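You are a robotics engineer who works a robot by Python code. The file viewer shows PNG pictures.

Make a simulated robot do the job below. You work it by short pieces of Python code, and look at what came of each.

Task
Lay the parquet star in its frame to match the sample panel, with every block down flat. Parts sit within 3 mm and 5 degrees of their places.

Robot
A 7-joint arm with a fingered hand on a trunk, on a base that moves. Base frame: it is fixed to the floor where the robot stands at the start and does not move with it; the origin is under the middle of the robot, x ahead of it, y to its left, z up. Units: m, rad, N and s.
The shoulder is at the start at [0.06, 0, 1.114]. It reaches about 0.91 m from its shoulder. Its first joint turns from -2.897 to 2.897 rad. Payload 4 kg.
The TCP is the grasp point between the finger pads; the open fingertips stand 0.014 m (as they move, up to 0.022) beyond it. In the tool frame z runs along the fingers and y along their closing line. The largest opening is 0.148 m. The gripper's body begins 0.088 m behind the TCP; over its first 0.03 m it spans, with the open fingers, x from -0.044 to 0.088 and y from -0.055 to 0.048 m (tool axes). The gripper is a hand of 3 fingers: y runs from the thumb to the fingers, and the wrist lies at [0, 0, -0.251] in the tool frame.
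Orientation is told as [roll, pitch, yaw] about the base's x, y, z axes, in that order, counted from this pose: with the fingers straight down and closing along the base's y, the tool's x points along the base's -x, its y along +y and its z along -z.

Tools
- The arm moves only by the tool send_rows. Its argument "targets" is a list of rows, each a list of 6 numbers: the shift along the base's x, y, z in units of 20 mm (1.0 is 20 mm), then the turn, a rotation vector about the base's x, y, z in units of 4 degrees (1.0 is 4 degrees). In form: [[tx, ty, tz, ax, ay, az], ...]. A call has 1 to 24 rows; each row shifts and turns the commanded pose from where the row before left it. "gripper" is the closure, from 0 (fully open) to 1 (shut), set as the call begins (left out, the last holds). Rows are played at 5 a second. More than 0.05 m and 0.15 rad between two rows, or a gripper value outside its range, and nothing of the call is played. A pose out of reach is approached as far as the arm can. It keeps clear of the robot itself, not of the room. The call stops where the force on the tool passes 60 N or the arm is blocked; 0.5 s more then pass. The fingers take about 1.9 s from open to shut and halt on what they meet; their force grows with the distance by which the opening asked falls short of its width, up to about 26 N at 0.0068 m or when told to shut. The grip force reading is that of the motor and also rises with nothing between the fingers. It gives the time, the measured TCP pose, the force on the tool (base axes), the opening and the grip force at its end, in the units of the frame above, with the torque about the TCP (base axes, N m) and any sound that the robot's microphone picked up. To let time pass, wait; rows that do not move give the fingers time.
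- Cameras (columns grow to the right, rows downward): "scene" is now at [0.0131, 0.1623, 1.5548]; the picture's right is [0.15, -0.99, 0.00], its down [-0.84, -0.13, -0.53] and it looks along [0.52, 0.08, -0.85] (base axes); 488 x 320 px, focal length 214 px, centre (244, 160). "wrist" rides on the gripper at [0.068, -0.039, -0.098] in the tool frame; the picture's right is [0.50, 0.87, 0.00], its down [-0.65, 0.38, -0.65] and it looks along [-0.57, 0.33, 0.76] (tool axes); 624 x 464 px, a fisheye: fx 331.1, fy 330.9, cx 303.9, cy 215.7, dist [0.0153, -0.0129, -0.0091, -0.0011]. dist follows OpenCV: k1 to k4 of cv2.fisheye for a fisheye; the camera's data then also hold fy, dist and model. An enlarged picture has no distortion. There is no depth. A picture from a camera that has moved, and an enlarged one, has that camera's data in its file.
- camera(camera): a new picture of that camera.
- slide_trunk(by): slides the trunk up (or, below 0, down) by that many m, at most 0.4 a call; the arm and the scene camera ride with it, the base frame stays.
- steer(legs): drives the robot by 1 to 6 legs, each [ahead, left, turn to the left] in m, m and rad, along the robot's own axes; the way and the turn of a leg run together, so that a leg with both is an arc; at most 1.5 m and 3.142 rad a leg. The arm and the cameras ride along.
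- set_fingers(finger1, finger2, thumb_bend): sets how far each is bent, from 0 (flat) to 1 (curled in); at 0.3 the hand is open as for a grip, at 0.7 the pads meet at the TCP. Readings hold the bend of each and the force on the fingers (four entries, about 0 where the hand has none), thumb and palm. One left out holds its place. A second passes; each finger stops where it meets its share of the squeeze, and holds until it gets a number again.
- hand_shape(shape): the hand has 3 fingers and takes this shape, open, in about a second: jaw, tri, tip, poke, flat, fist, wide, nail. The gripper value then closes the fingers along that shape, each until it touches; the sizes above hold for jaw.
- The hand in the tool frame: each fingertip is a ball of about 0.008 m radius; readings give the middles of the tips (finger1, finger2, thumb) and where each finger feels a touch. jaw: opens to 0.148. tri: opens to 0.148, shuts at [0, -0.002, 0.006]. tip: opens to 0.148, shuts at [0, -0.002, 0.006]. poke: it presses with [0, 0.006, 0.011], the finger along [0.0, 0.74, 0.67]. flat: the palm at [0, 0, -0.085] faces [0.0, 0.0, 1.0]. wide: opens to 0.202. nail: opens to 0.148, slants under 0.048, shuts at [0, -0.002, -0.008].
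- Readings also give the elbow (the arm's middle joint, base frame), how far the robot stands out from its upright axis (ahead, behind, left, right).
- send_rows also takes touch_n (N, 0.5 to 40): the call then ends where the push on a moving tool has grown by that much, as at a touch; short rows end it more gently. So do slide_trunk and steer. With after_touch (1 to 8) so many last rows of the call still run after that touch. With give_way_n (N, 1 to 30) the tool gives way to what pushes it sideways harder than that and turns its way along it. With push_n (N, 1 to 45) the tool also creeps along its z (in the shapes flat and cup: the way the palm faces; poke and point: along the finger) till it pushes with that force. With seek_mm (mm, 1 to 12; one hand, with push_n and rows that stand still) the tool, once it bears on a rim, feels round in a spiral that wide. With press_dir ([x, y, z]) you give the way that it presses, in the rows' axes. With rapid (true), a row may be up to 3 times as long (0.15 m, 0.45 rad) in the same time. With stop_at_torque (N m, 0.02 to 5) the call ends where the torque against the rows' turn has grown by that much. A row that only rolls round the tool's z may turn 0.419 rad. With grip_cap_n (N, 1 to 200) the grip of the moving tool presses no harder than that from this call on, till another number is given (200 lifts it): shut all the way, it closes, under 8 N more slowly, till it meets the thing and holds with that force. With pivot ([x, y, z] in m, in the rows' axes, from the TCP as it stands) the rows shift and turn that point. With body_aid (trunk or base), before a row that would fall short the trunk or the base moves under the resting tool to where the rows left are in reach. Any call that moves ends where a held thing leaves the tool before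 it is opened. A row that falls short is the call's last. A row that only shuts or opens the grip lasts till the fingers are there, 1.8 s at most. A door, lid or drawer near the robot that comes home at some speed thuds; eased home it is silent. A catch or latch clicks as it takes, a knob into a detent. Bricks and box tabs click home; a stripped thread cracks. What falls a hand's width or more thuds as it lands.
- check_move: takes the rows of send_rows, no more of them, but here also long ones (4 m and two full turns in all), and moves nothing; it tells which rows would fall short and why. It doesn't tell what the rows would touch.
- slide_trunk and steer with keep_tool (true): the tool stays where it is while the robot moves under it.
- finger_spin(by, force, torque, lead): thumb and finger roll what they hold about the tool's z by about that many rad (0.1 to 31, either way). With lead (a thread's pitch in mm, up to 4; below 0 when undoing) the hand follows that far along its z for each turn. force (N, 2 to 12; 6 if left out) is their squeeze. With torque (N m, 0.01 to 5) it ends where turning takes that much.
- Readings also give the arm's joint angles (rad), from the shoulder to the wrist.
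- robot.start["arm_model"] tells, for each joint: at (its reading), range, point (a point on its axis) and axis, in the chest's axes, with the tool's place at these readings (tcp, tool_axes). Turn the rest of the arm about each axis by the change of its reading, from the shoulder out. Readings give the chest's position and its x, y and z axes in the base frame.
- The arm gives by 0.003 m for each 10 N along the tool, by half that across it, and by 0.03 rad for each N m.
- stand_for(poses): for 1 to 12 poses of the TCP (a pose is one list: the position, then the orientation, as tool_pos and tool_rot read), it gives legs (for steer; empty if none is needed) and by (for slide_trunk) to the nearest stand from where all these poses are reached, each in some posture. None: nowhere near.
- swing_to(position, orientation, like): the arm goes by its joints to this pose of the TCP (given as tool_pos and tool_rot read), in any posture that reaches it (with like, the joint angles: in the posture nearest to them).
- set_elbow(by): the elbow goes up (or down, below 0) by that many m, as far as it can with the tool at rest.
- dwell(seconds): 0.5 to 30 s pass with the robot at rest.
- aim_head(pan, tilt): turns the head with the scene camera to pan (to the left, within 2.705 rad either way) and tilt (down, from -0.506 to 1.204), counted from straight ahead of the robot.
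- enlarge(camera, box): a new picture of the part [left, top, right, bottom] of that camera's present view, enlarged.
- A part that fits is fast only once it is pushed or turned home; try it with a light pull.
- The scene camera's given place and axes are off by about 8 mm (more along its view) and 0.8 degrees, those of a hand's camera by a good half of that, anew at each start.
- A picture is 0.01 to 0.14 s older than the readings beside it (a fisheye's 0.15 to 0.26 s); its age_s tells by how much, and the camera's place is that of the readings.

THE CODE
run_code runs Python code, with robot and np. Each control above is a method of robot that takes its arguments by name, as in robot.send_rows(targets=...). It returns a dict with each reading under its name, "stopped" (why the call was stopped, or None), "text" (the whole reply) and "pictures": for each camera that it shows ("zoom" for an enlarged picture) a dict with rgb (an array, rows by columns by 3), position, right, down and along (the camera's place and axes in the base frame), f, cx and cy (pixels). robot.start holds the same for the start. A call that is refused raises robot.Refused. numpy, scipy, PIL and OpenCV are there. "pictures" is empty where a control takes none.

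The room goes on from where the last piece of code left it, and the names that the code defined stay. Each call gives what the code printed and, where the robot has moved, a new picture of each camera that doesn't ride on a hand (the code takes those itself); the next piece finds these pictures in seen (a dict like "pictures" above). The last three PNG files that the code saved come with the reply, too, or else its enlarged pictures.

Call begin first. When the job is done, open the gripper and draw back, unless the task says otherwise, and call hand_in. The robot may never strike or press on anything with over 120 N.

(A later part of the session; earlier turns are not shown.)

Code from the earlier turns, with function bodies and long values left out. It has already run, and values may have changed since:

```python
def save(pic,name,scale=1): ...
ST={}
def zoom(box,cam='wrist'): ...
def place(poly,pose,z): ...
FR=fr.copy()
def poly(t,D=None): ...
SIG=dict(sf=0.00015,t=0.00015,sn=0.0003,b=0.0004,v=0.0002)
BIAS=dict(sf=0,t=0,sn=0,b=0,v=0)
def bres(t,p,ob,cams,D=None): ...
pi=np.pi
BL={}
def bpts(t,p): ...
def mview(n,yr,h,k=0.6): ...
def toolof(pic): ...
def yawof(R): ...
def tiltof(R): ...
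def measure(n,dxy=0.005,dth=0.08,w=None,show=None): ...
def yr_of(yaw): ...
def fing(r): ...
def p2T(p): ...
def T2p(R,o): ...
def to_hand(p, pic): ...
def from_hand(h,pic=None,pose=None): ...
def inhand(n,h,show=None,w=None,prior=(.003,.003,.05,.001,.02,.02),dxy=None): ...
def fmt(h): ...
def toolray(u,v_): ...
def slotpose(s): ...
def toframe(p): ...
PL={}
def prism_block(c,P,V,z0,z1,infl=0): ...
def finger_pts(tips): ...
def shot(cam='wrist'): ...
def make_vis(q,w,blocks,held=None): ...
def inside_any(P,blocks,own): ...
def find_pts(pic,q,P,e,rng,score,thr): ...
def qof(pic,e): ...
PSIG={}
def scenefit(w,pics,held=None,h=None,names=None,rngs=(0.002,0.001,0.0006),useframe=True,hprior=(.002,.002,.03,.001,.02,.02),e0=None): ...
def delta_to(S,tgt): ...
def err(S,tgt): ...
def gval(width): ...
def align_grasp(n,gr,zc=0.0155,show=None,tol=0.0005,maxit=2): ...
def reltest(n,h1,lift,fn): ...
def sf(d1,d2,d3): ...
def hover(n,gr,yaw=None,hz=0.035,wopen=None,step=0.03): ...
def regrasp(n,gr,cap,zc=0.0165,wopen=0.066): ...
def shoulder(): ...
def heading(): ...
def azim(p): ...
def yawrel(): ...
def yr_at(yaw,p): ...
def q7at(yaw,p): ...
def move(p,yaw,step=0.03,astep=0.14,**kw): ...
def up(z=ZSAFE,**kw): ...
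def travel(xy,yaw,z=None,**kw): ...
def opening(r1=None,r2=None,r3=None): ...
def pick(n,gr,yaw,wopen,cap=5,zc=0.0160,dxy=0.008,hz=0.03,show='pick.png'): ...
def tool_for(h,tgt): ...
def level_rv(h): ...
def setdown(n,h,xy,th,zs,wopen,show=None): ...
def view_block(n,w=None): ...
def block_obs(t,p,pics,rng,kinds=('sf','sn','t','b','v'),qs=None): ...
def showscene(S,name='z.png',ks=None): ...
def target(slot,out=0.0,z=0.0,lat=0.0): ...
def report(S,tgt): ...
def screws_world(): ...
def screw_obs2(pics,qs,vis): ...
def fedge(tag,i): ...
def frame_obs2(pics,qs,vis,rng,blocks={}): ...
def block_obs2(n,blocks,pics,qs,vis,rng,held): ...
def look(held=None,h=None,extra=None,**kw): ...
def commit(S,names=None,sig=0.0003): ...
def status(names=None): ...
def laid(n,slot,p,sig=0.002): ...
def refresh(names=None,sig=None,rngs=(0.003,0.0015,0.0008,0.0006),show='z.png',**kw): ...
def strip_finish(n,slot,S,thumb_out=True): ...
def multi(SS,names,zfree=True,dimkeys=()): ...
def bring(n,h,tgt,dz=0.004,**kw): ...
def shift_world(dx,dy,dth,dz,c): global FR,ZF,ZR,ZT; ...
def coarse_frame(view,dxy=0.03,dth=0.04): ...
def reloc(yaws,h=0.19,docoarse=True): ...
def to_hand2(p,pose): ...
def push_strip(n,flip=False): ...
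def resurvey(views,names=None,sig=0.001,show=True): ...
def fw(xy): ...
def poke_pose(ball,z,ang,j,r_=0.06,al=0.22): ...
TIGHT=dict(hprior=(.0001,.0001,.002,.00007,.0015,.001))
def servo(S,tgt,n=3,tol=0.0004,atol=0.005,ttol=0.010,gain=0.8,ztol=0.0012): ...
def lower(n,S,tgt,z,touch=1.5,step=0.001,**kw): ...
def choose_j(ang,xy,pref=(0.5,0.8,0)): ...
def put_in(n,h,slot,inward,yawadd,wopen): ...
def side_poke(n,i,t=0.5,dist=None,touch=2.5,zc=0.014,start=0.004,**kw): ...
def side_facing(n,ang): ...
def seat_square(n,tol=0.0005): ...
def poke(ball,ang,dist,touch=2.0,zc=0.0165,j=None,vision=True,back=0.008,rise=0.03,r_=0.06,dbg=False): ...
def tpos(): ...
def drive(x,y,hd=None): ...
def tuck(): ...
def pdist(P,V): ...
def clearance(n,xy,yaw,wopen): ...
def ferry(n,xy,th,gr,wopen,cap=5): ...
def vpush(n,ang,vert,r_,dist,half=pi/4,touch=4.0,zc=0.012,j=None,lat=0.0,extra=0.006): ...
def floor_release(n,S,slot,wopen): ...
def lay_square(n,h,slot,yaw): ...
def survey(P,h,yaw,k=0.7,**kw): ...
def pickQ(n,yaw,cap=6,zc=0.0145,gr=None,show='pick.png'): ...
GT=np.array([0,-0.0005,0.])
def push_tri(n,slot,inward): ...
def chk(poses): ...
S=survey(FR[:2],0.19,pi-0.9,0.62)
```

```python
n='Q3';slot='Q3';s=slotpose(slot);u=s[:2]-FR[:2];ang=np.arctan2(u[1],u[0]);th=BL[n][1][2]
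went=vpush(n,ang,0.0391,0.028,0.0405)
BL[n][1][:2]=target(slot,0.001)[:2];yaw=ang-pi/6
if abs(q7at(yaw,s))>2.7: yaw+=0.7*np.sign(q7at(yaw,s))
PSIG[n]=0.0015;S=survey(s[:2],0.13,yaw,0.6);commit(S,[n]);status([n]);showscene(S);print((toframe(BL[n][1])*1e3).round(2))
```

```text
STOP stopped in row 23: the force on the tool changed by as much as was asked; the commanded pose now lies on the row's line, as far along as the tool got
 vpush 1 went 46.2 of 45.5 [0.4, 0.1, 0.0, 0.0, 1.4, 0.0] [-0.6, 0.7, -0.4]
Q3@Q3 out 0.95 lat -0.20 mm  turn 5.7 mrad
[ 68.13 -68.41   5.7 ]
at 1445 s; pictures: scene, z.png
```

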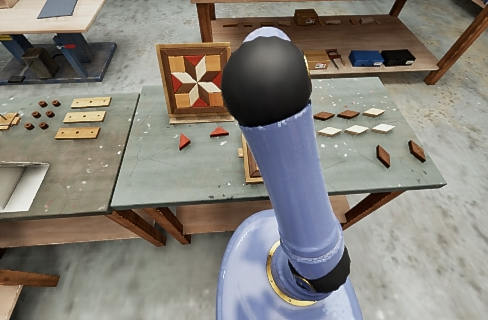

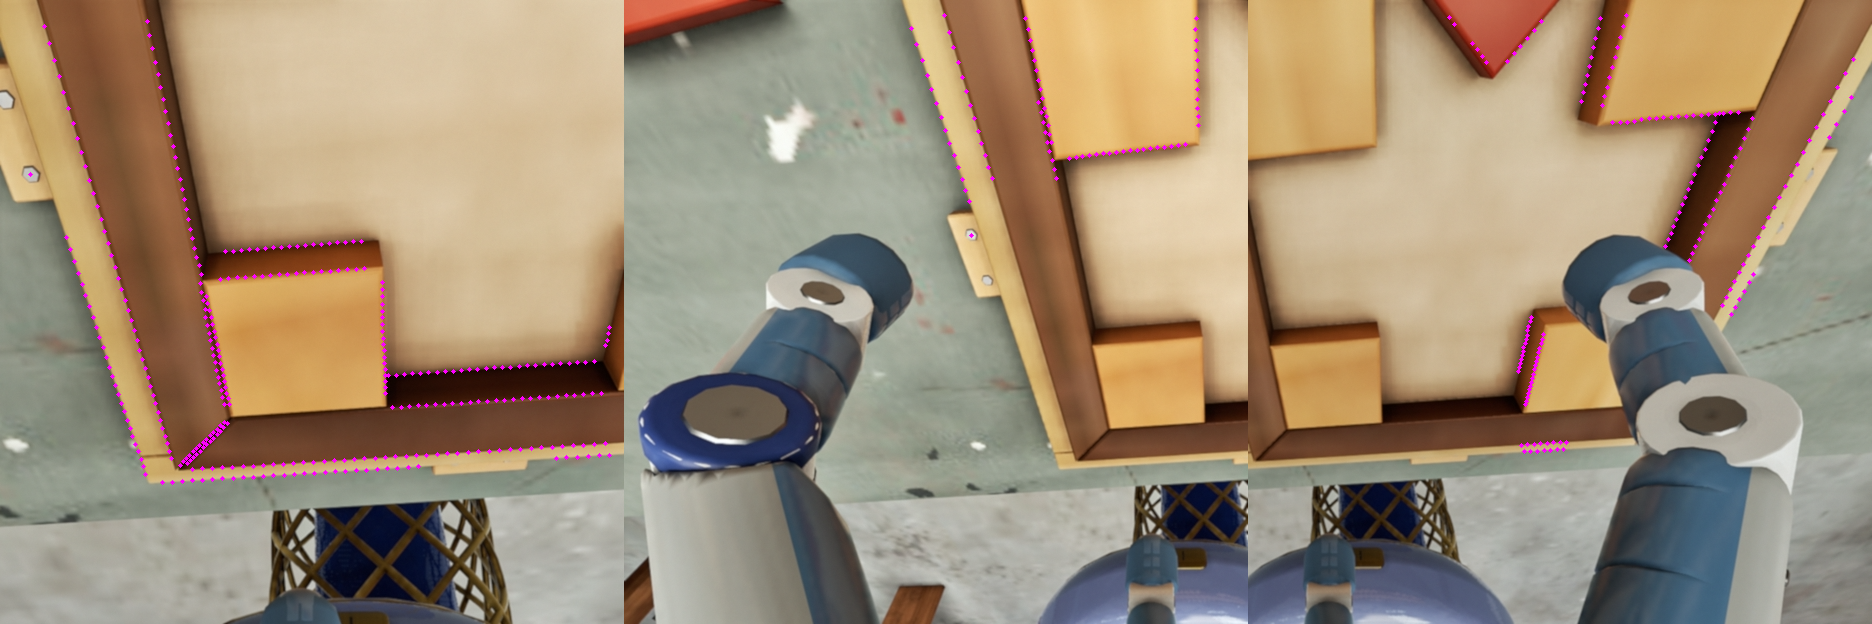

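```python
def pick_tri(n):
    p=BL[n][1];print('clear',clearance(n,p[:2],p[2],0.050),'q7',q7at(p[2],p))
    h=pick(n,GT,p[2],0.050,cap=5,zc=0.015);assert ST['grip_force']>3 and abs(h[3]+0.021)<0.003;up();return h
def lay_tri(n,h,slot):
    S,tgt=put_in(n,h,slot,0.032,0,0.040)
    e=S['p']-tgt;assert np.hypot(e[0],e[1])<0.0012
    S,r=lower(n,S,tgt,0.010,step=0.002,**TIGHT);assert not r['stopped']
    floor_release(n,S,slot,0.040)
    return push_tri(n,slot,0.032)
up(0.99);move([0.78,0.15,0.99],1.65)
h=pick_tri('T1')
S=lay_tri('T1',h,'T0')
```

```text
clear (np.float64(0.006224093342019827), 'S3') q7 -0.31535839574329927
T1 seen [0.6325 0.1969 1.6789 0.8611] (73, 0.17, 1.0)
 pre [x -1.11 y -1.81 z -22.52 mm | th -3.8 rx 2.6 ry 4.1 mrad] (71, 0.24, 1.0)
 pre [x -0.74 y -1.94 z -22.62 mm | th -6.0 rx 3.9 ry 5.5 mrad] (74, 0.22, 1.0)
 held [x 4.84 y 0.48 z -22.41 mm | th 6.9 rx 8.2 ry 14.5 mrad] (48, 0.15, 1.0) [4.5, 4.4, 0.0, 0.0, 5.3, 0.0] 0.0293
dx -0.42 dy -2.91 dz 4.20 | th -17.9 rx -8.0 ry 11.0 [x 2.93 y 0.44 z -20.81 mm | th -8.6 rx 11.8 ry 7.8 mrad] (405, 0.24) (38, 0.11) sd [0.2  0.18 0.13]
dx -0.09 dy 0.71 dz 1.10 | th 3.1 rx -7.6 ry 10.7 [x 3.09 y 0.44 z -20.70 mm | th -1.0 rx 10.8 ry 7.0 mrad] (377, 0.23) (38, 0.96) sd [0.2  0.18 0.13]
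STOP stopped in row 8: the force on the tool changed by as much as was asked; the commanded pose now lies on the row's line, as far along as the tool got
 stop [4.4, 4.0, 0.1, 0.1, 5.9, 0.1] [-0.1, 1.2, 0.0]
dx -1.08 dy 0.44 dz 13.95 | th 0.3 rx -8.8 ry 8.2 [x 3.04 y 0.60 z -20.71 mm | th -3.9 rx 10.2 ry 7.2 mrad] (362, 0.17) (38, 0.29) sd [0.19 0.17 0.13]
Traceback (most recent call last):
  File "code111", line 12, in <module>
    S=lay_tri('T1',h,'T0')
  File "code111", line 7, in lay_tri
    S,r=lower(n,S,tgt,0.010,step=0.002,**TIGHT);assert not r['stopped']
                                                       ^^^^^^^^^^^^^^^^
AssertionError
at 1470 s; pictures: scene, pick.png
```

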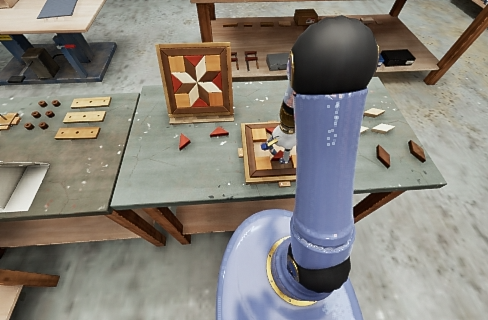

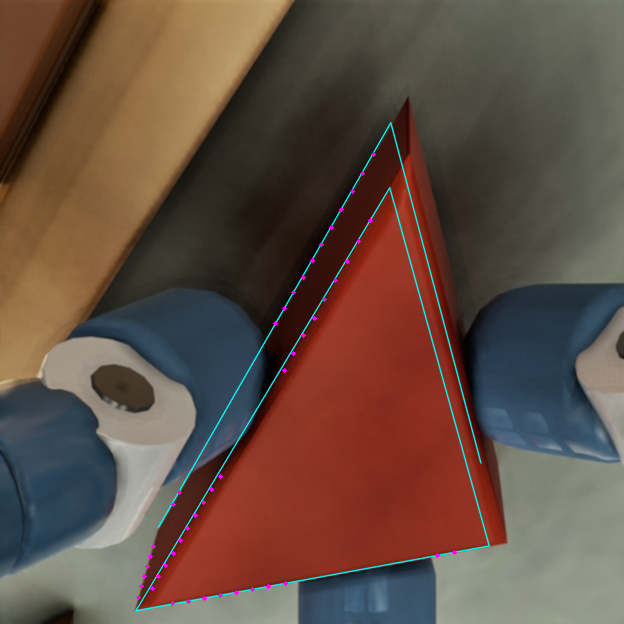

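```python
w=shot();z1=zoom([180,50,430,300]);save(z1,'z.png',1.5);save(w,'w.png',1.5);fing(ST)
print(SIG,BIAS)
```

```text
{'tool_pos': [0.8525, 0.0946, 0.9077], 'tool_rot': [-0.004, 0.001, 1.556], 'force': [0.7, 0.7, 0.1], 'gripper_width': 0.03, 'grip_force': 5.0, 'bend': [0.62, 0.62, 0.62], 'finger forces': [4.3, 4.2, 0.1, 0.1, 6.0, 0.0], 'fingertips': [[0.0188, 0.0109, 0.0056], [-0.0197, 0.0108, 0.0055], [-0.0004, -0.0218, 0.006]], 'touch': [[0.0146, 0.0073, 0.007], [-0.0165, 0.0076, 0.0064], [-0.0003, -0.0163, 0.0065]]}
{'sf': 0.00015, 't': 0.00015, 'sn': 0.0003, 'b': 0.0004, 'v': 0.0002} {'sf': 0, 't': 0, 'sn': 0.00025, 'b': 0.0001, 'v': 0}
at 1470 s; pictures: z.png, w.png
```

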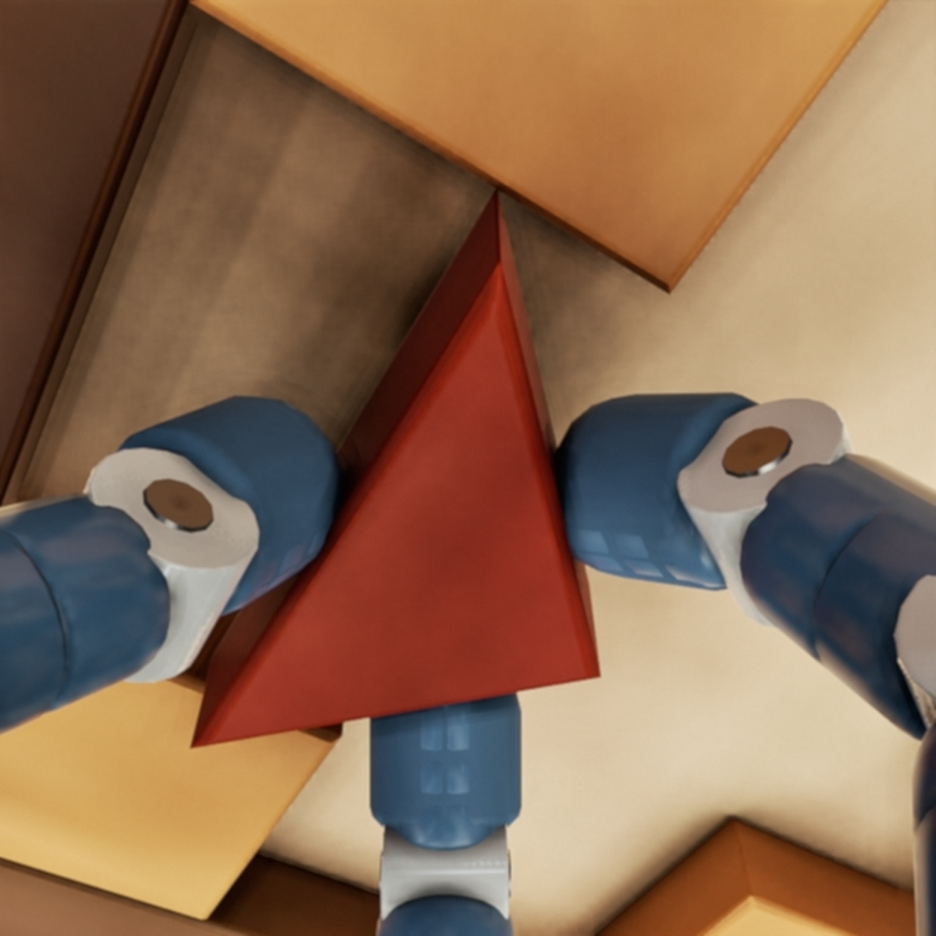

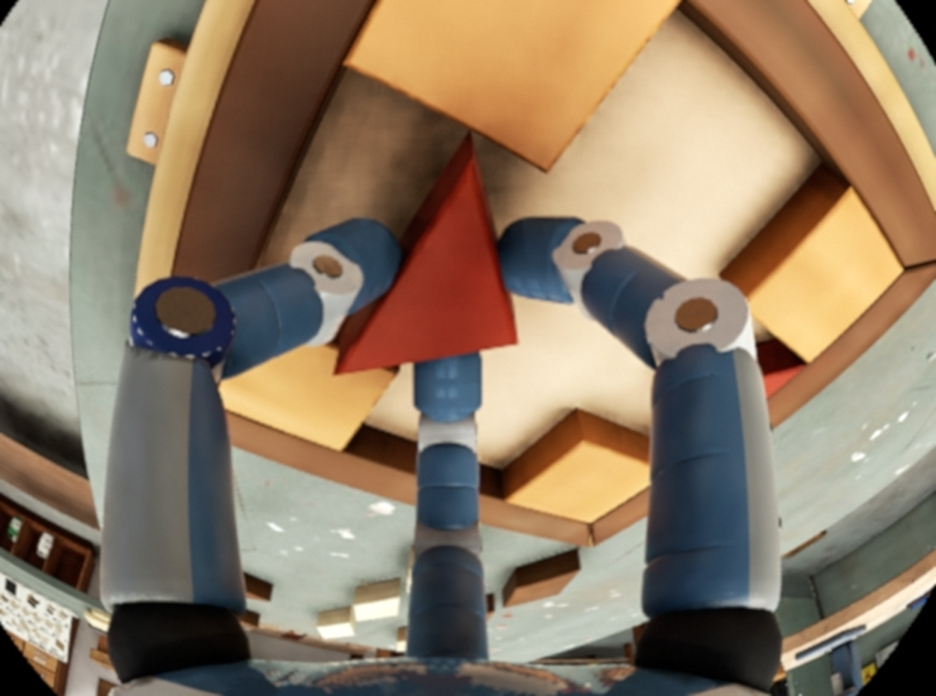

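```python
h0=np.array([0.0002,0.0001,0.0,-0.0215,0,0])
S=look('T1',h0,hprior=(.001,.001,.02,.001,.02,.02));report(S,target('T0',-0.032));showscene(S)
print([(o[0],o[1],o[2],len(o[3])) for o in S['OB']['T1']])
for n in S['act']: print(n,((S['blocks'][n][1]-BL[n][1])[:3]*1e3).round(2))
```

```text
dx -0.81 dy -2.00 dz 15.99 | th 1.8 rx -7.6 ry -4.0 [x 0.53 y 0.16 z -18.79 mm | th -2.0 rx -2.1 ry 5.7 mrad] (362, 0.17) (37, 0.17) sd [0.19 0.17 0.13]
[(0, 'sf', 0, 9), (0, 'b', 1, 8), (0, 'sn', 2, 10), (0, 'b', 2, 10)]
S1 [-0.   -0.13 -1.15]
S4 [-0.01 -0.22 -1.92]
S2 [ 0.14 -0.   -2.25]
S3 [-0.06  0.   -0.75]
Q1 [ 0.24 -0.    6.58]
Q2 [ 0.26 -0.2  -0.29]
Q4 [-0.12 -0.12 -4.31]
Q3 [ 0.01 -0.45 -6.59]
at 1471 s; pictures: scene, z.png
```

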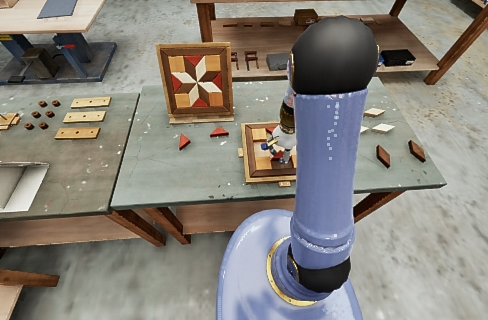

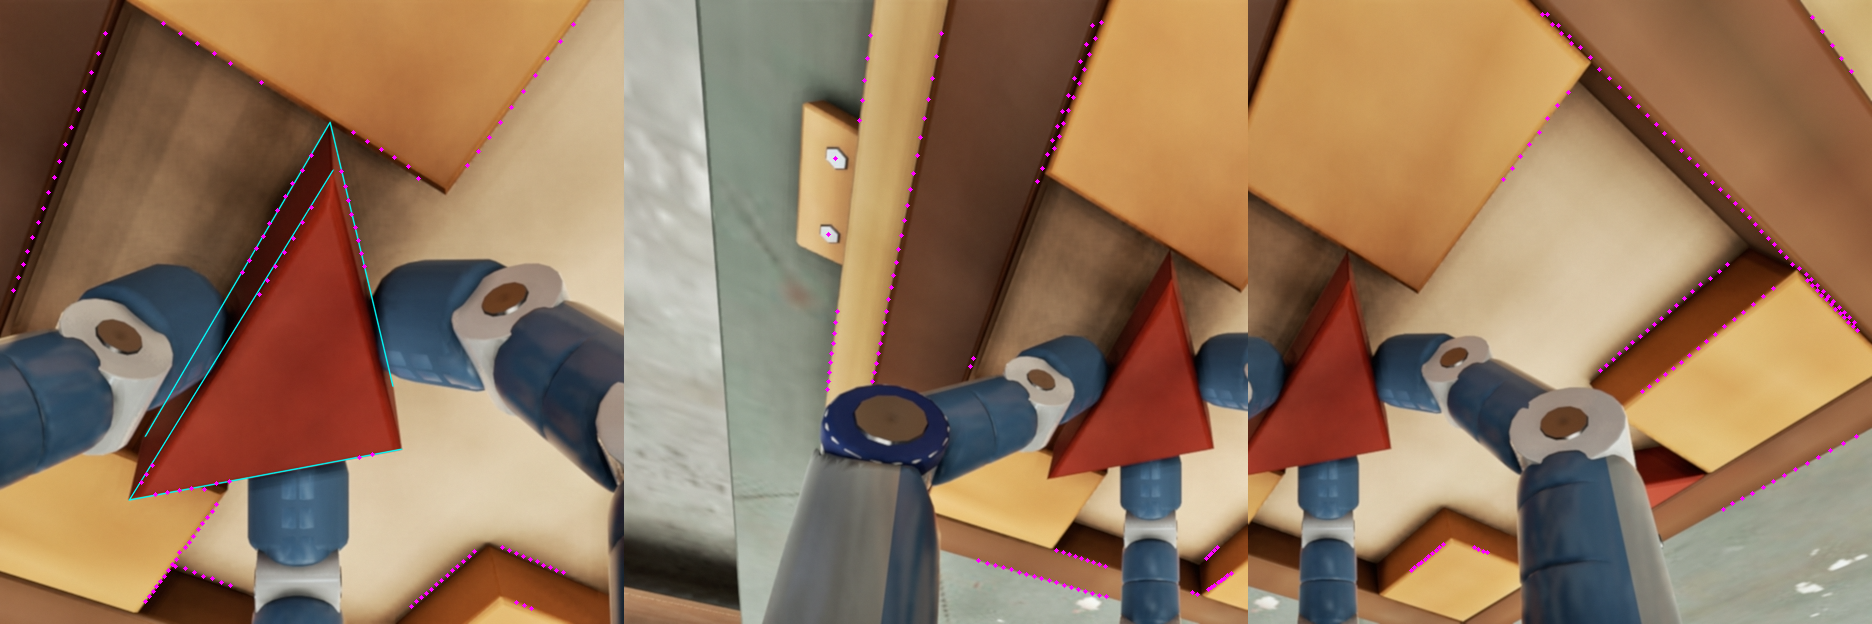

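```python
tgt=target('T0',-0.032,0.016)
S=servo(S,tgt,n=3,tol=0.0006,atol=0.012,ttol=0.02,ztol=0.003)
S,r=lower('T1',S,tgt,0.008,step=0.002,hprior=(.0005,.0005,.01,.0005,.01,.01));assert not r['stopped']
floor_release('T1',S,'T0',0.040)
S=push_tri('T1','T0',0.032)
```

```text
dx -0.60 dy -0.48 dz -0.37 | th 3.0 rx -7.2 ry -3.7 [x 0.55 y 0.10 z -18.78 mm | th -0.5 rx -2.2 ry 5.5 mrad] (358, 0.2) (27, 0.18) sd [0.19 0.18 0.13]
dx 0.43 dy 0.32 dz -0.56 | th 3.7 rx -7.9 ry -4.1 [x 0.61 y 0.06 z -18.78 mm | th 0.7 rx -2.4 ry 5.5 mrad] (331, 0.25) (32, 0.16) sd [0.19 0.17 0.14]
 free [4.2, 4.2, 0.1, 0.0, 5.8, 0.0] [-0.8, 0.1, 0.3]
dx 0.60 dy 0.98 dz 8.28 | th 5.5 rx -12.7 ry -11.9 [x 1.33 y -0.10 z -19.19 mm | th 1.4 rx -11.1 ry 11.4 mrad] (338, 0.22) (37, 0.21) sd [0.19 0.17 0.13]
STOP stopped in row 9: the force on the tool changed by as much as was asked; the commanded pose now lies on the row's line, as far along as the tool got
 down [0.8545, 0.097, 0.8914] -0.0011 [4.2, 4.4, 0.0, 0.0, 5.3, 0.0]
STOP stopped in row 20: the force on the tool changed by as much as was asked; the commanded pose now lies on the row's line, as far along as the tool got
 vpush 0 went 37.0 of 38.0 [0.0, 1.1, 0.0, 0.0, 1.4, 0.0] [-2.4, -0.2, -0.4]
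T1@T0 out 0.86 lat -0.65 mm  turn 1.7 mrad
at 1499 s; pictures: scene, z.png
```

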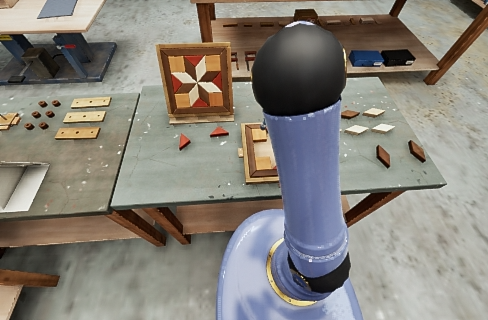

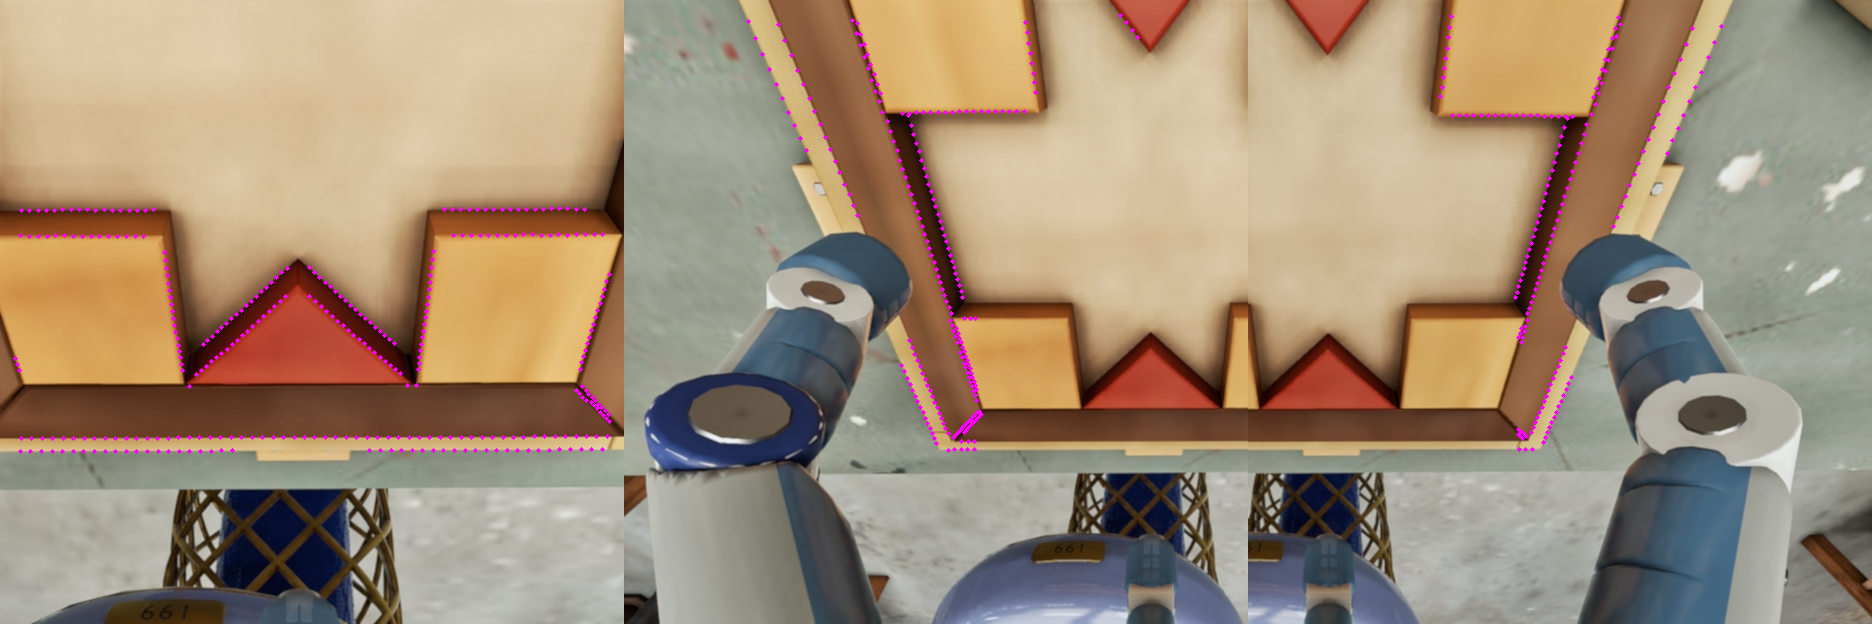

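```python
def pick_tri(n):
    p=BL[n][1];print('clear',clearance(n,p[:2],p[2],0.050),'q7',q7at(p[2],p))
    h=pick(n,GT,p[2],0.050,cap=5,zc=0.015);assert ST['grip_force']>3
    T=np.array(ST['fingertips'])*[-1,1,1];N=np.array([[-.7071,.7071],[.7071,.7071],[0,-1]])
    x=np.linalg.solve(np.c_[N,np.ones(3)],(T[:,:2]*N).sum(1));print(' by tips',(x*1e3).round(2))
    if abs(x[0]-h[0])>0.0012: h[:2]=x[:2]
    up();return h
def lay_tri(n,h,slot):
    S,tgt=put_in(n,h,slot,0.032,0,0.040);print([(o[1],o[2],len(o[3])) for o in S['OB'][n]]);showscene(S,'y.png',[0])
    assert len({o[2] for o in S['OB'][n] if o[1]!='v'})==3
    e=S['p']-tgt;assert np.hypot(e[0],e[1])<0.0012
    S,r=lower(n,S,tgt,0.010,step=0.002,**TIGHT);assert not r['stopped']
    floor_release(n,S,slot,0.040)
    return push_tri(n,slot,0.032)
up(0.99);move([0.78,-0.05,0.98],1.63)
h=pick_tri('T3');move([0.78,0.0,0.965],1.9)
S=lay_tri('T3',h,'T1')
```

```text
clear (np.float64(0.06756315781122138), 'S4') q7 0.2732794611209073
T3 seen [ 0.6959 -0.1291  1.6427  0.8611] (47, 0.27, 1.0)
 pre [x 0.52 y -0.08 z -19.81 mm | th 3.4 rx -1.8 ry 3.9 mrad] (74, 0.23, 1.0)
 pre [x -1.50 y -0.33 z -19.85 mm | th 3.0 rx -0.5 ry 2.7 mrad] (74, 0.25, 1.0)
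 held [x -0.36 y 0.57 z -19.70 mm | th 18.2 rx -1.6 ry 7.0 mrad] (50, 0.21, 1.0) [4.0, 3.5, 0.0, 0.1, 4.6, 0.1] 0.0311
 by tips [-0.7   0.39 21.99]
dx -1.06 dy 1.37 dz 3.12 | th -1.6 rx -12.5 ry 4.9 [x -0.67 y 0.54 z -19.54 mm | th 22.7 rx 13.3 ry 1.4 mrad] (427, 0.28) (40, 0.06) sd [0.15 0.18 0.13]
dx -0.83 dy 0.24 dz -0.29 | th -1.7 rx -13.3 ry 4.6 [x -0.67 y 0.54 z -19.54 mm | th 22.5 rx 13.5 ry 1.4 mrad] (434, 0.23) (40, 0.08) sd [0.17 0.19 0.13]
dx -0.84 dy -0.74 dz -0.60 | th -7.4 rx -14.1 ry 4.2 [x -0.74 y 0.49 z -19.59 mm | th 17.6 rx 14.5 ry 1.9 mrad] (453, 0.23) (39, 0.32) sd [0.16 0.18 0.13]
[('sf', 0, 9), ('b', 1, 8), ('sn', 2, 11), ('b', 2, 11)]
 free [3.9, 3.3, 0.0, 0.0, 5.1, 0.0] [0.8, 0.9, -0.8]
dx -0.60 dy -0.98 dz 10.94 | th -1.3 rx -12.5 ry 3.2 [x -0.67 y 0.50 z -19.54 mm | th 21.1 rx 14.1 ry 1.5 mrad] (393, 0.17) (39, 0.22) sd [0.2  0.18 0.14]
STOP stopped in row 10: the force on the tool changed by as much as was asked; the commanded pose now lies on the row's line, as far along as the tool got
 down [0.8064, 0.1449, 0.8929] 0.0 [4.2, 3.5, 0.1, 0.0, 5.3, 0.0]
STOP stopped in row 20: the force on the tool changed by as much as was asked; the commanded pose now lies on the row's line, as far along as the tool got
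 vpush 0 went 40.8 of 38.0 [0.1, 1.2, 0.0, 0.1, 1.5, 0.1] [0.3, -1.6, 0.3]
T3@T1 out 0.79 lat 0.90 mm  turn 0.6 mrad
at 1551 s; pictures: scene, pick.png, y.png, z.png
```

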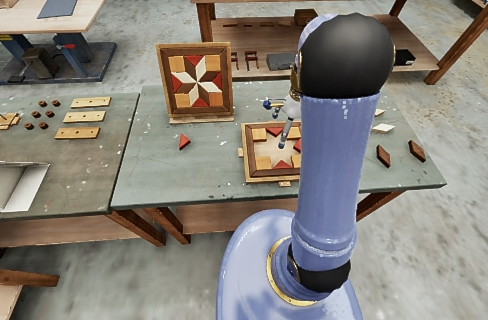

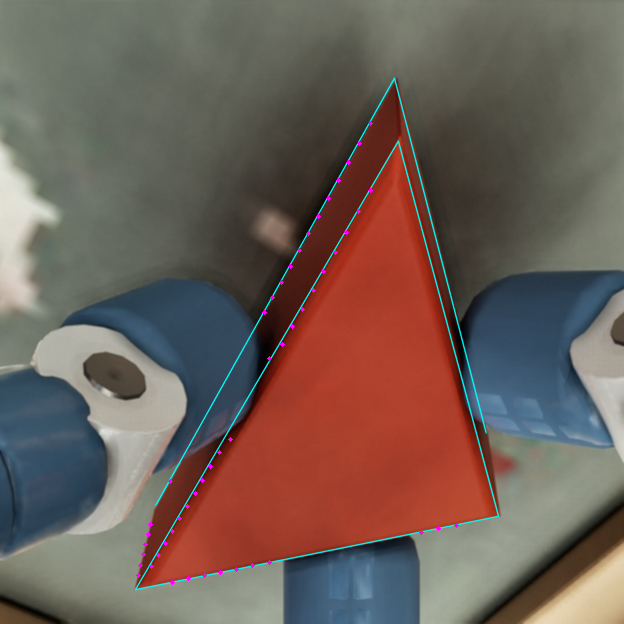

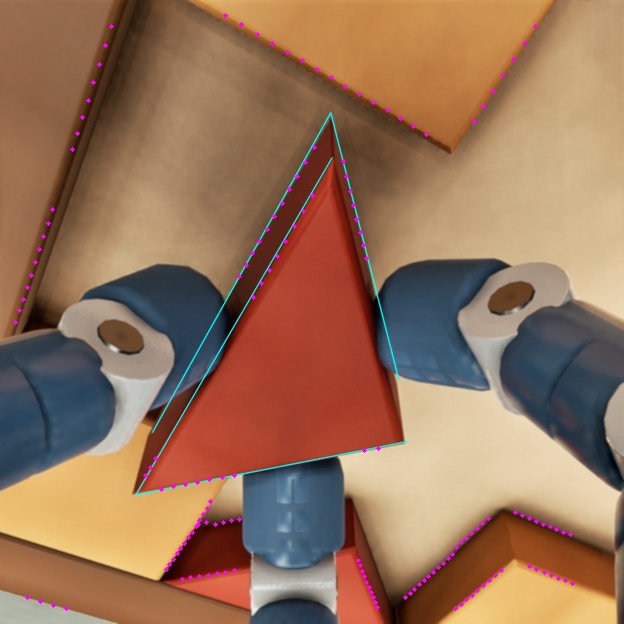

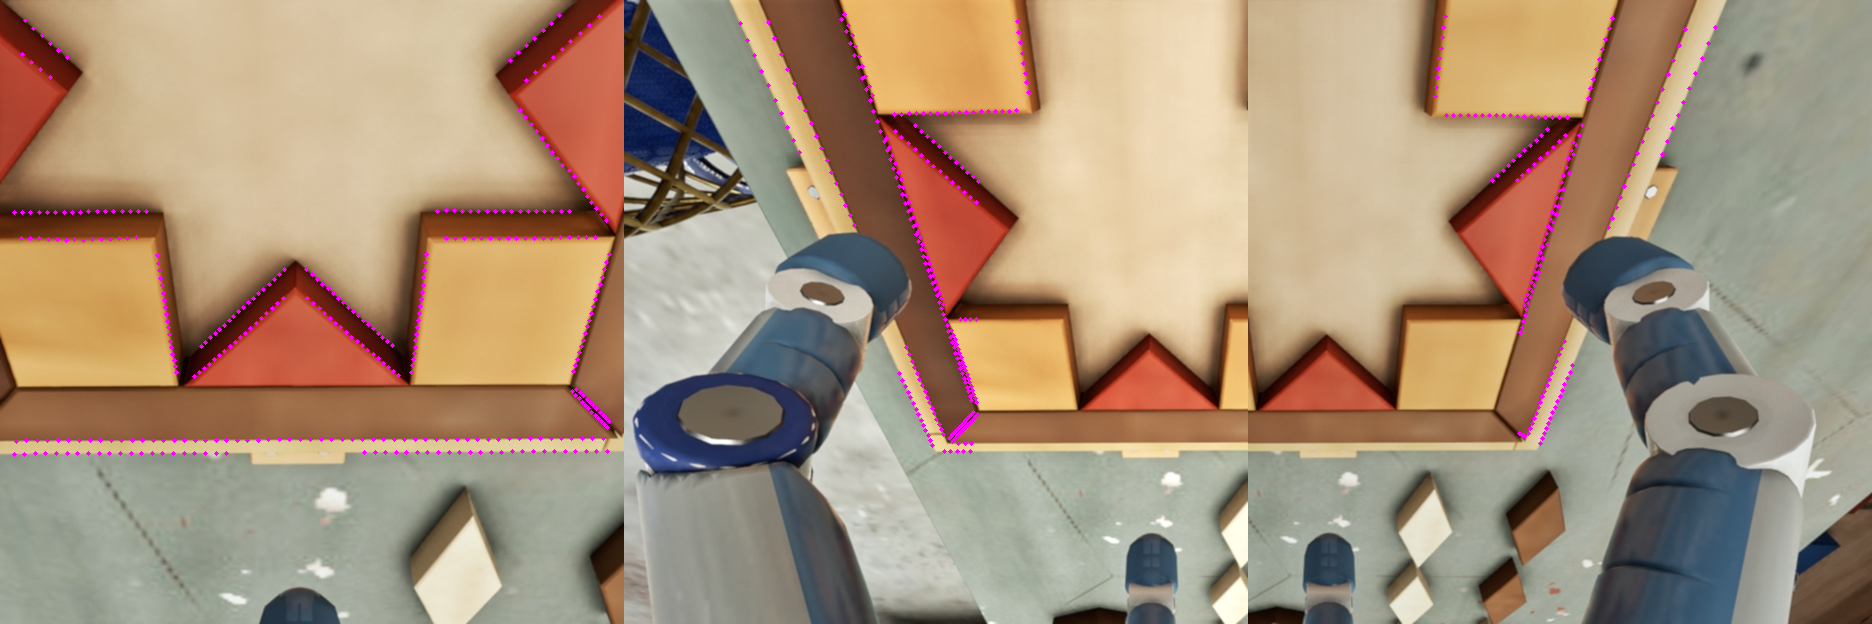

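```python
up(0.99);move([0.82,-0.05,0.985],0.6);move([0.77,-0.22,0.975],0.0)
h=pick_tri('T4');move([0.80,-0.05,0.965],0.0)
S=lay_tri('T4',h,'T3')
```

```text
clear (np.float64(0.2164647115141266), 'S4') q7 2.1754698268579356
T4 seen [ 0.7322 -0.2684 -0.0297  0.8615] (74, 0.07, 1.0)
 pre [x 0.70 y 0.11 z -22.40 mm | th 1.1 rx 0.8 ry -0.3 mrad] (74, 0.17, 1.0)
 pre [x -0.36 y -1.06 z -20.45 mm | th 1.1 rx -1.1 ry 1.3 mrad] (74, 0.17, 1.0)
 held [x -0.35 y -1.60 z -20.44 mm | th 3.4 rx 12.7 ry 2.4 mrad] (50, 0.15, 1.0) [3.7, 4.1, 0.0, 0.1, 4.7, 0.0] 0.03
 by tips [-0.75 -2.07 21.93]
dx -3.17 dy 1.35 dz 0.78 | th 1.0 rx 18.5 ry -2.1 [x -1.04 y -1.43 z -20.21 mm | th 5.9 rx 18.1 ry 1.4 mrad] (476, 0.16) (42, 0.06) sd [0.16 0.19 0.12]
dx 0.24 dy -0.31 dz 0.96 | th 1.4 rx 18.3 ry -1.6 [x -1.04 y -1.43 z -20.21 mm | th 6.0 rx 18.1 ry 1.4 mrad] (448, 0.17) (42, 0.08) sd [0.16 0.19 0.13]
[('sf', 0, 10), ('b', 1, 10), ('sn', 2, 11), ('b', 2, 11)]
 free [3.4, 3.6, 0.1, 0.0, 4.7, 0.0] [0.0, -0.9, 0.0]
dx 1.70 dy -0.28 dz 9.08 | th 1.2 rx 19.9 ry -3.1 [x -1.09 y -1.39 z -20.21 mm | th 5.8 rx 17.9 ry 1.3 mrad] (372, 0.13) (39, 0.22) sd [0.2  0.18 0.14]
STOP stopped in row 9: the force on the tool changed by as much as was asked; the commanded pose now lies on the row's line, as far along as the tool got
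 down [0.8084, 0.0518, 0.8927] -0.0008 [2.7, 3.2, 0.2, 0.1, 4.1, 0.0]
STOP stopped in row 20: the force on the tool changed by as much as was asked; the commanded pose now lies on the row's line, as far along as the tool got
 vpush 1 went 39.4 of 38.0 [1.9, 0.0, 0.0, 0.0, 1.5, 0.0] [0.2, 2.9, 0.3]
T4@T3 out 0.24 lat 1.73 mm  turn -13.3 mrad
at 1604 s; pictures: scene, pick.png, y.png, z.png
```

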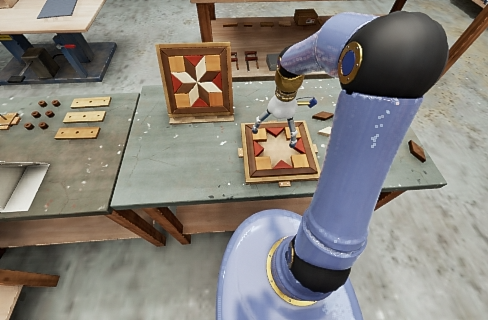

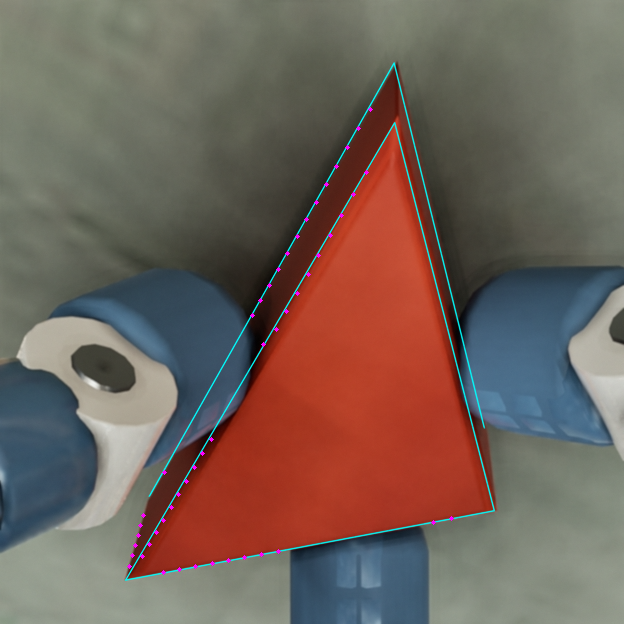

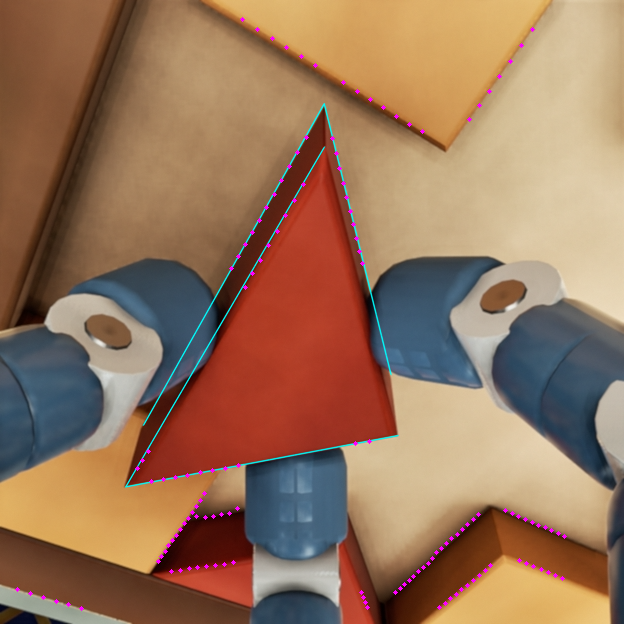

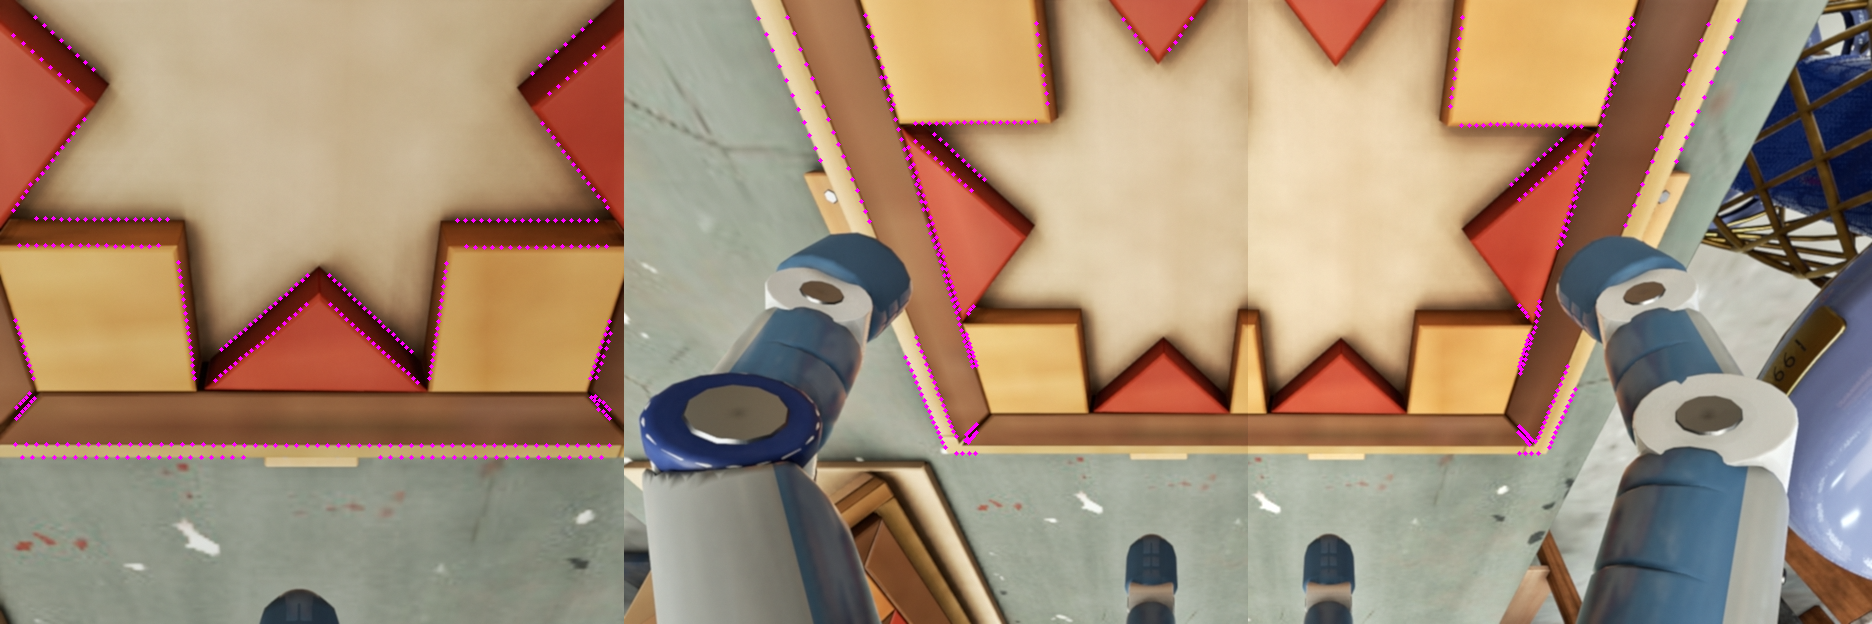

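```python
V=place(poly('T'),BL['T4'][1],0)[:,:2];A,B_=V[0],V[1];e=(B_-A)/np.linalg.norm(B_-A);nin=np.array([-e[1],e[0]])
ang=np.radians(205)+FR[2];d=np.array([np.cos(ang),np.sin(ang)])
ball=A+0.72*(B_-A)-nin*0.0075-d*0.004
r=poke(ball,ang,0.004+0.0022,touch=2.5,zc=0.014)
BL['T4'][1][0]-=0.001
SS=resurvey([(FR[:2],0.18,pi-0.5,0.62),(FR[:2],0.18,1.0,0.62),(FR[:2],0.18,-0.4,0.62)])
```

```text
poke finger 2 went 6.6 mm [0.1, 0.0, 0.1, 0.0, 0.2, 0.0] [0.7, -0.2, 0.1] tip gave [0. 0. 0.]
z 0.87333 {} [0.] 0.33
S1@S1 out 0.48 lat -0.35 mm  turn -0.8 mrad
S4@S3 out 0.71 lat 0.57 mm  turn -0.5 mrad
S2@S0 out 1.02 lat -0.06 mm  turn 0.1 mrad
S3@S2 out 0.60 lat -0.10 mm  turn -0.3 mrad
Q1@Q0 out 0.61 lat -0.09 mm  turn 3.2 mrad
Q2@Q1 out 0.63 lat 0.14 mm  turn 1.5 mrad
Q4@Q2 out 0.82 lat -0.11 mm  turn -0.2 mrad
T2@T2 out 0.44 lat -0.00 mm  turn 1.1 mrad
Q3@Q3 out 1.08 lat 0.07 mm  turn 1.3 mrad
T1@T0 out 0.79 lat -0.80 mm  turn 1.3 mrad
T3@T1 out 0.39 lat 0.91 mm  turn 2.4 mrad
T4@T3 out 0.59 lat -1.60 mm  turn -0.4 mrad
at 1627 s; pictures: scene, s0.png, s1.png
```

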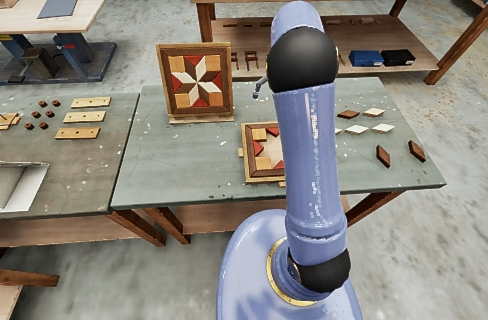

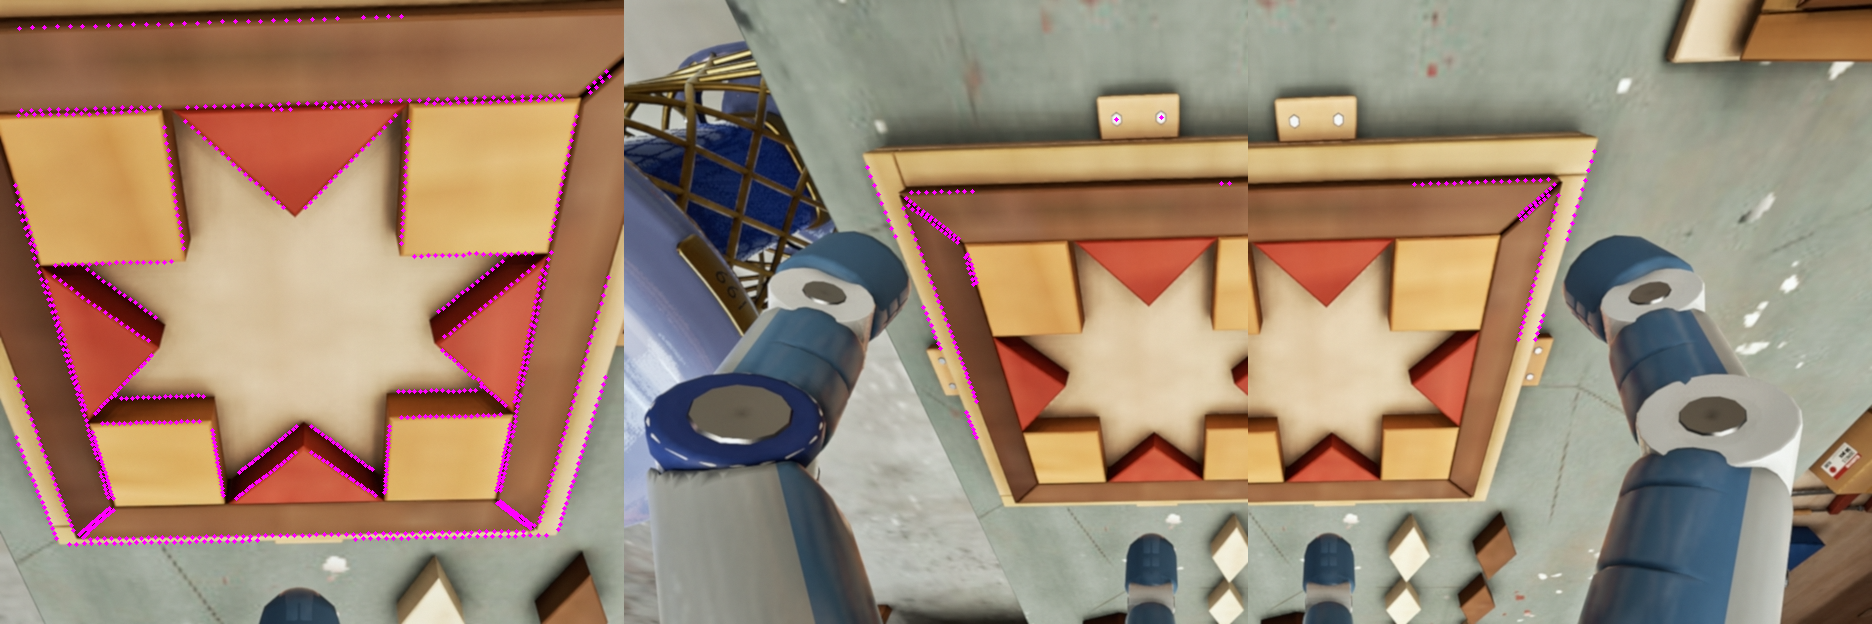

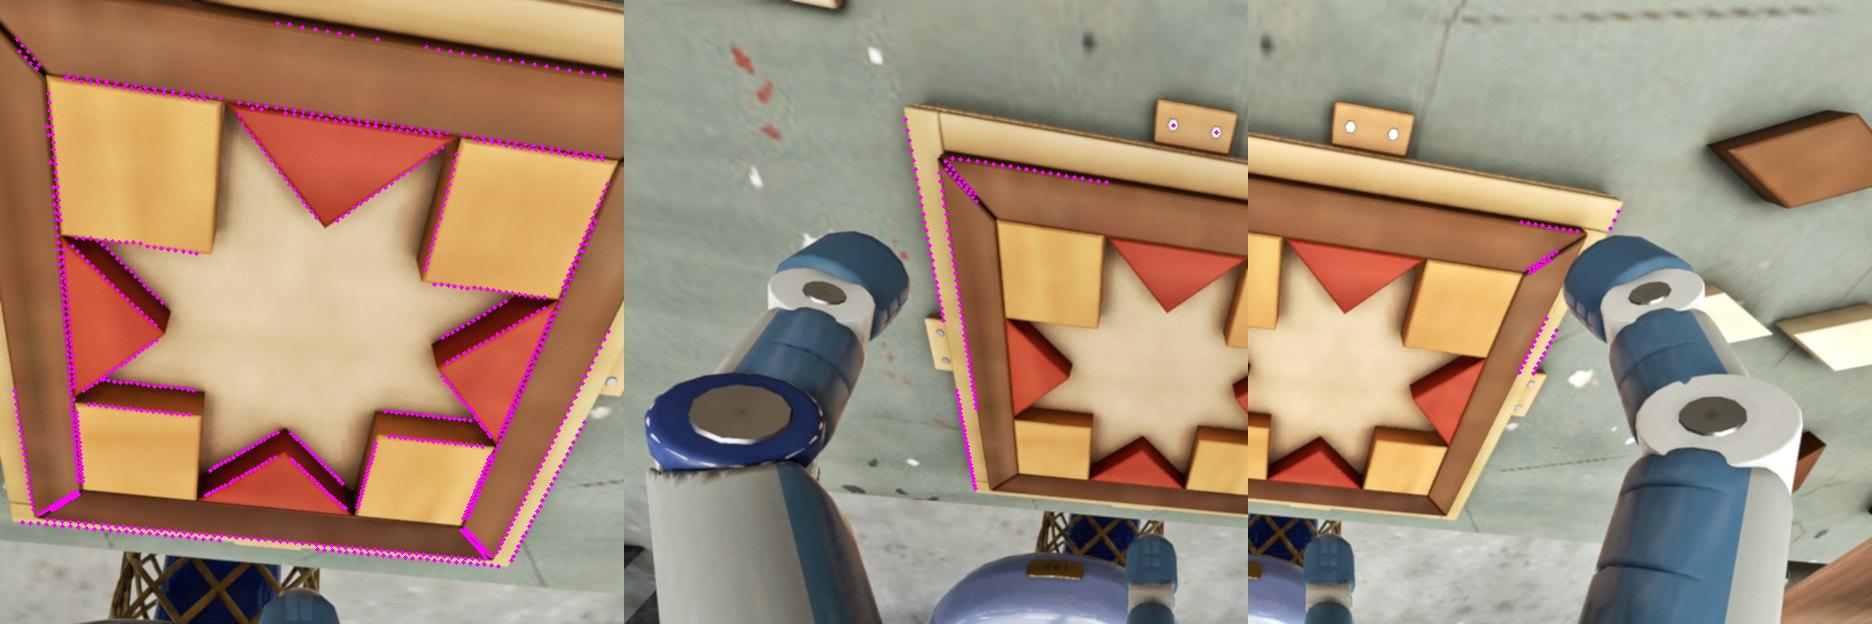

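```python
def tri_nudge(n,dlat,early=0.0010):
    V=place(poly('T'),BL[n][1],0)[:,:2];s=slotpose(PL[n]);u=s[:2]-FR[:2];u/=np.linalg.norm(u);lt=np.array([-u[1],u[0]])
    # leg on the side away from the wanted motion
    tip=V[0] if (V[0]-V[1])@lt*dlat<0 else V[2];e=(V[1]-tip)/np.linalg.norm(V[1]-tip);nin=np.array([-e[1],e[0]]);nin*=np.sign(nin@u)
    d=lt*np.sign(dlat)*np.cos(0.436)+u*np.sin(0.436);ball=tip+0.72*(V[1]-tip)-nin*0.0075-d*0.004
    r=poke(ball,np.arctan2(d[1],d[0]),0.004-early+abs(dlat)/0.906,touch=2.5,zc=0.014)
    BL[n][1][:2]+=lt*dlat;PSIG[n]=0.001
tri_nudge('T4',0.0010);tri_nudge('T3',-0.0013)
SS=resurvey([(FR[:2],0.18,pi-0.5,0.62),(FR[:2],0.18,1.0,0.62)],['T1','T2','T3','T4'],show=False)
```

```text
poke finger 0 went 2.8 mm [0.1, 0.1, 0.0, 0.1, 0.0, 0.0] [-0.7, -0.1, -0.1] tip gave [0. 0. 0.]
 poke finger 0 went 5.0 mm [0.1, 0.0, 0.0, 0.1, 0.0, 0.0] [0.0, 1.1, 0.7] tip gave [0. 0. 0.]
z 0.87333 {} [0.] 0.31
T1@T0 out 0.82 lat -1.06 mm  turn 1.9 mrad
T2@T2 out 0.46 lat 0.09 mm  turn 1.6 mrad
T3@T1 out 0.30 lat -0.02 mm  turn 0.6 mrad
T4@T3 out 0.91 lat -1.52 mm  turn -1.7 mrad
at 1657 s; pictures: scene, 2510_zoom.png, 2511_zoom.png, 2512_zoom.png
```

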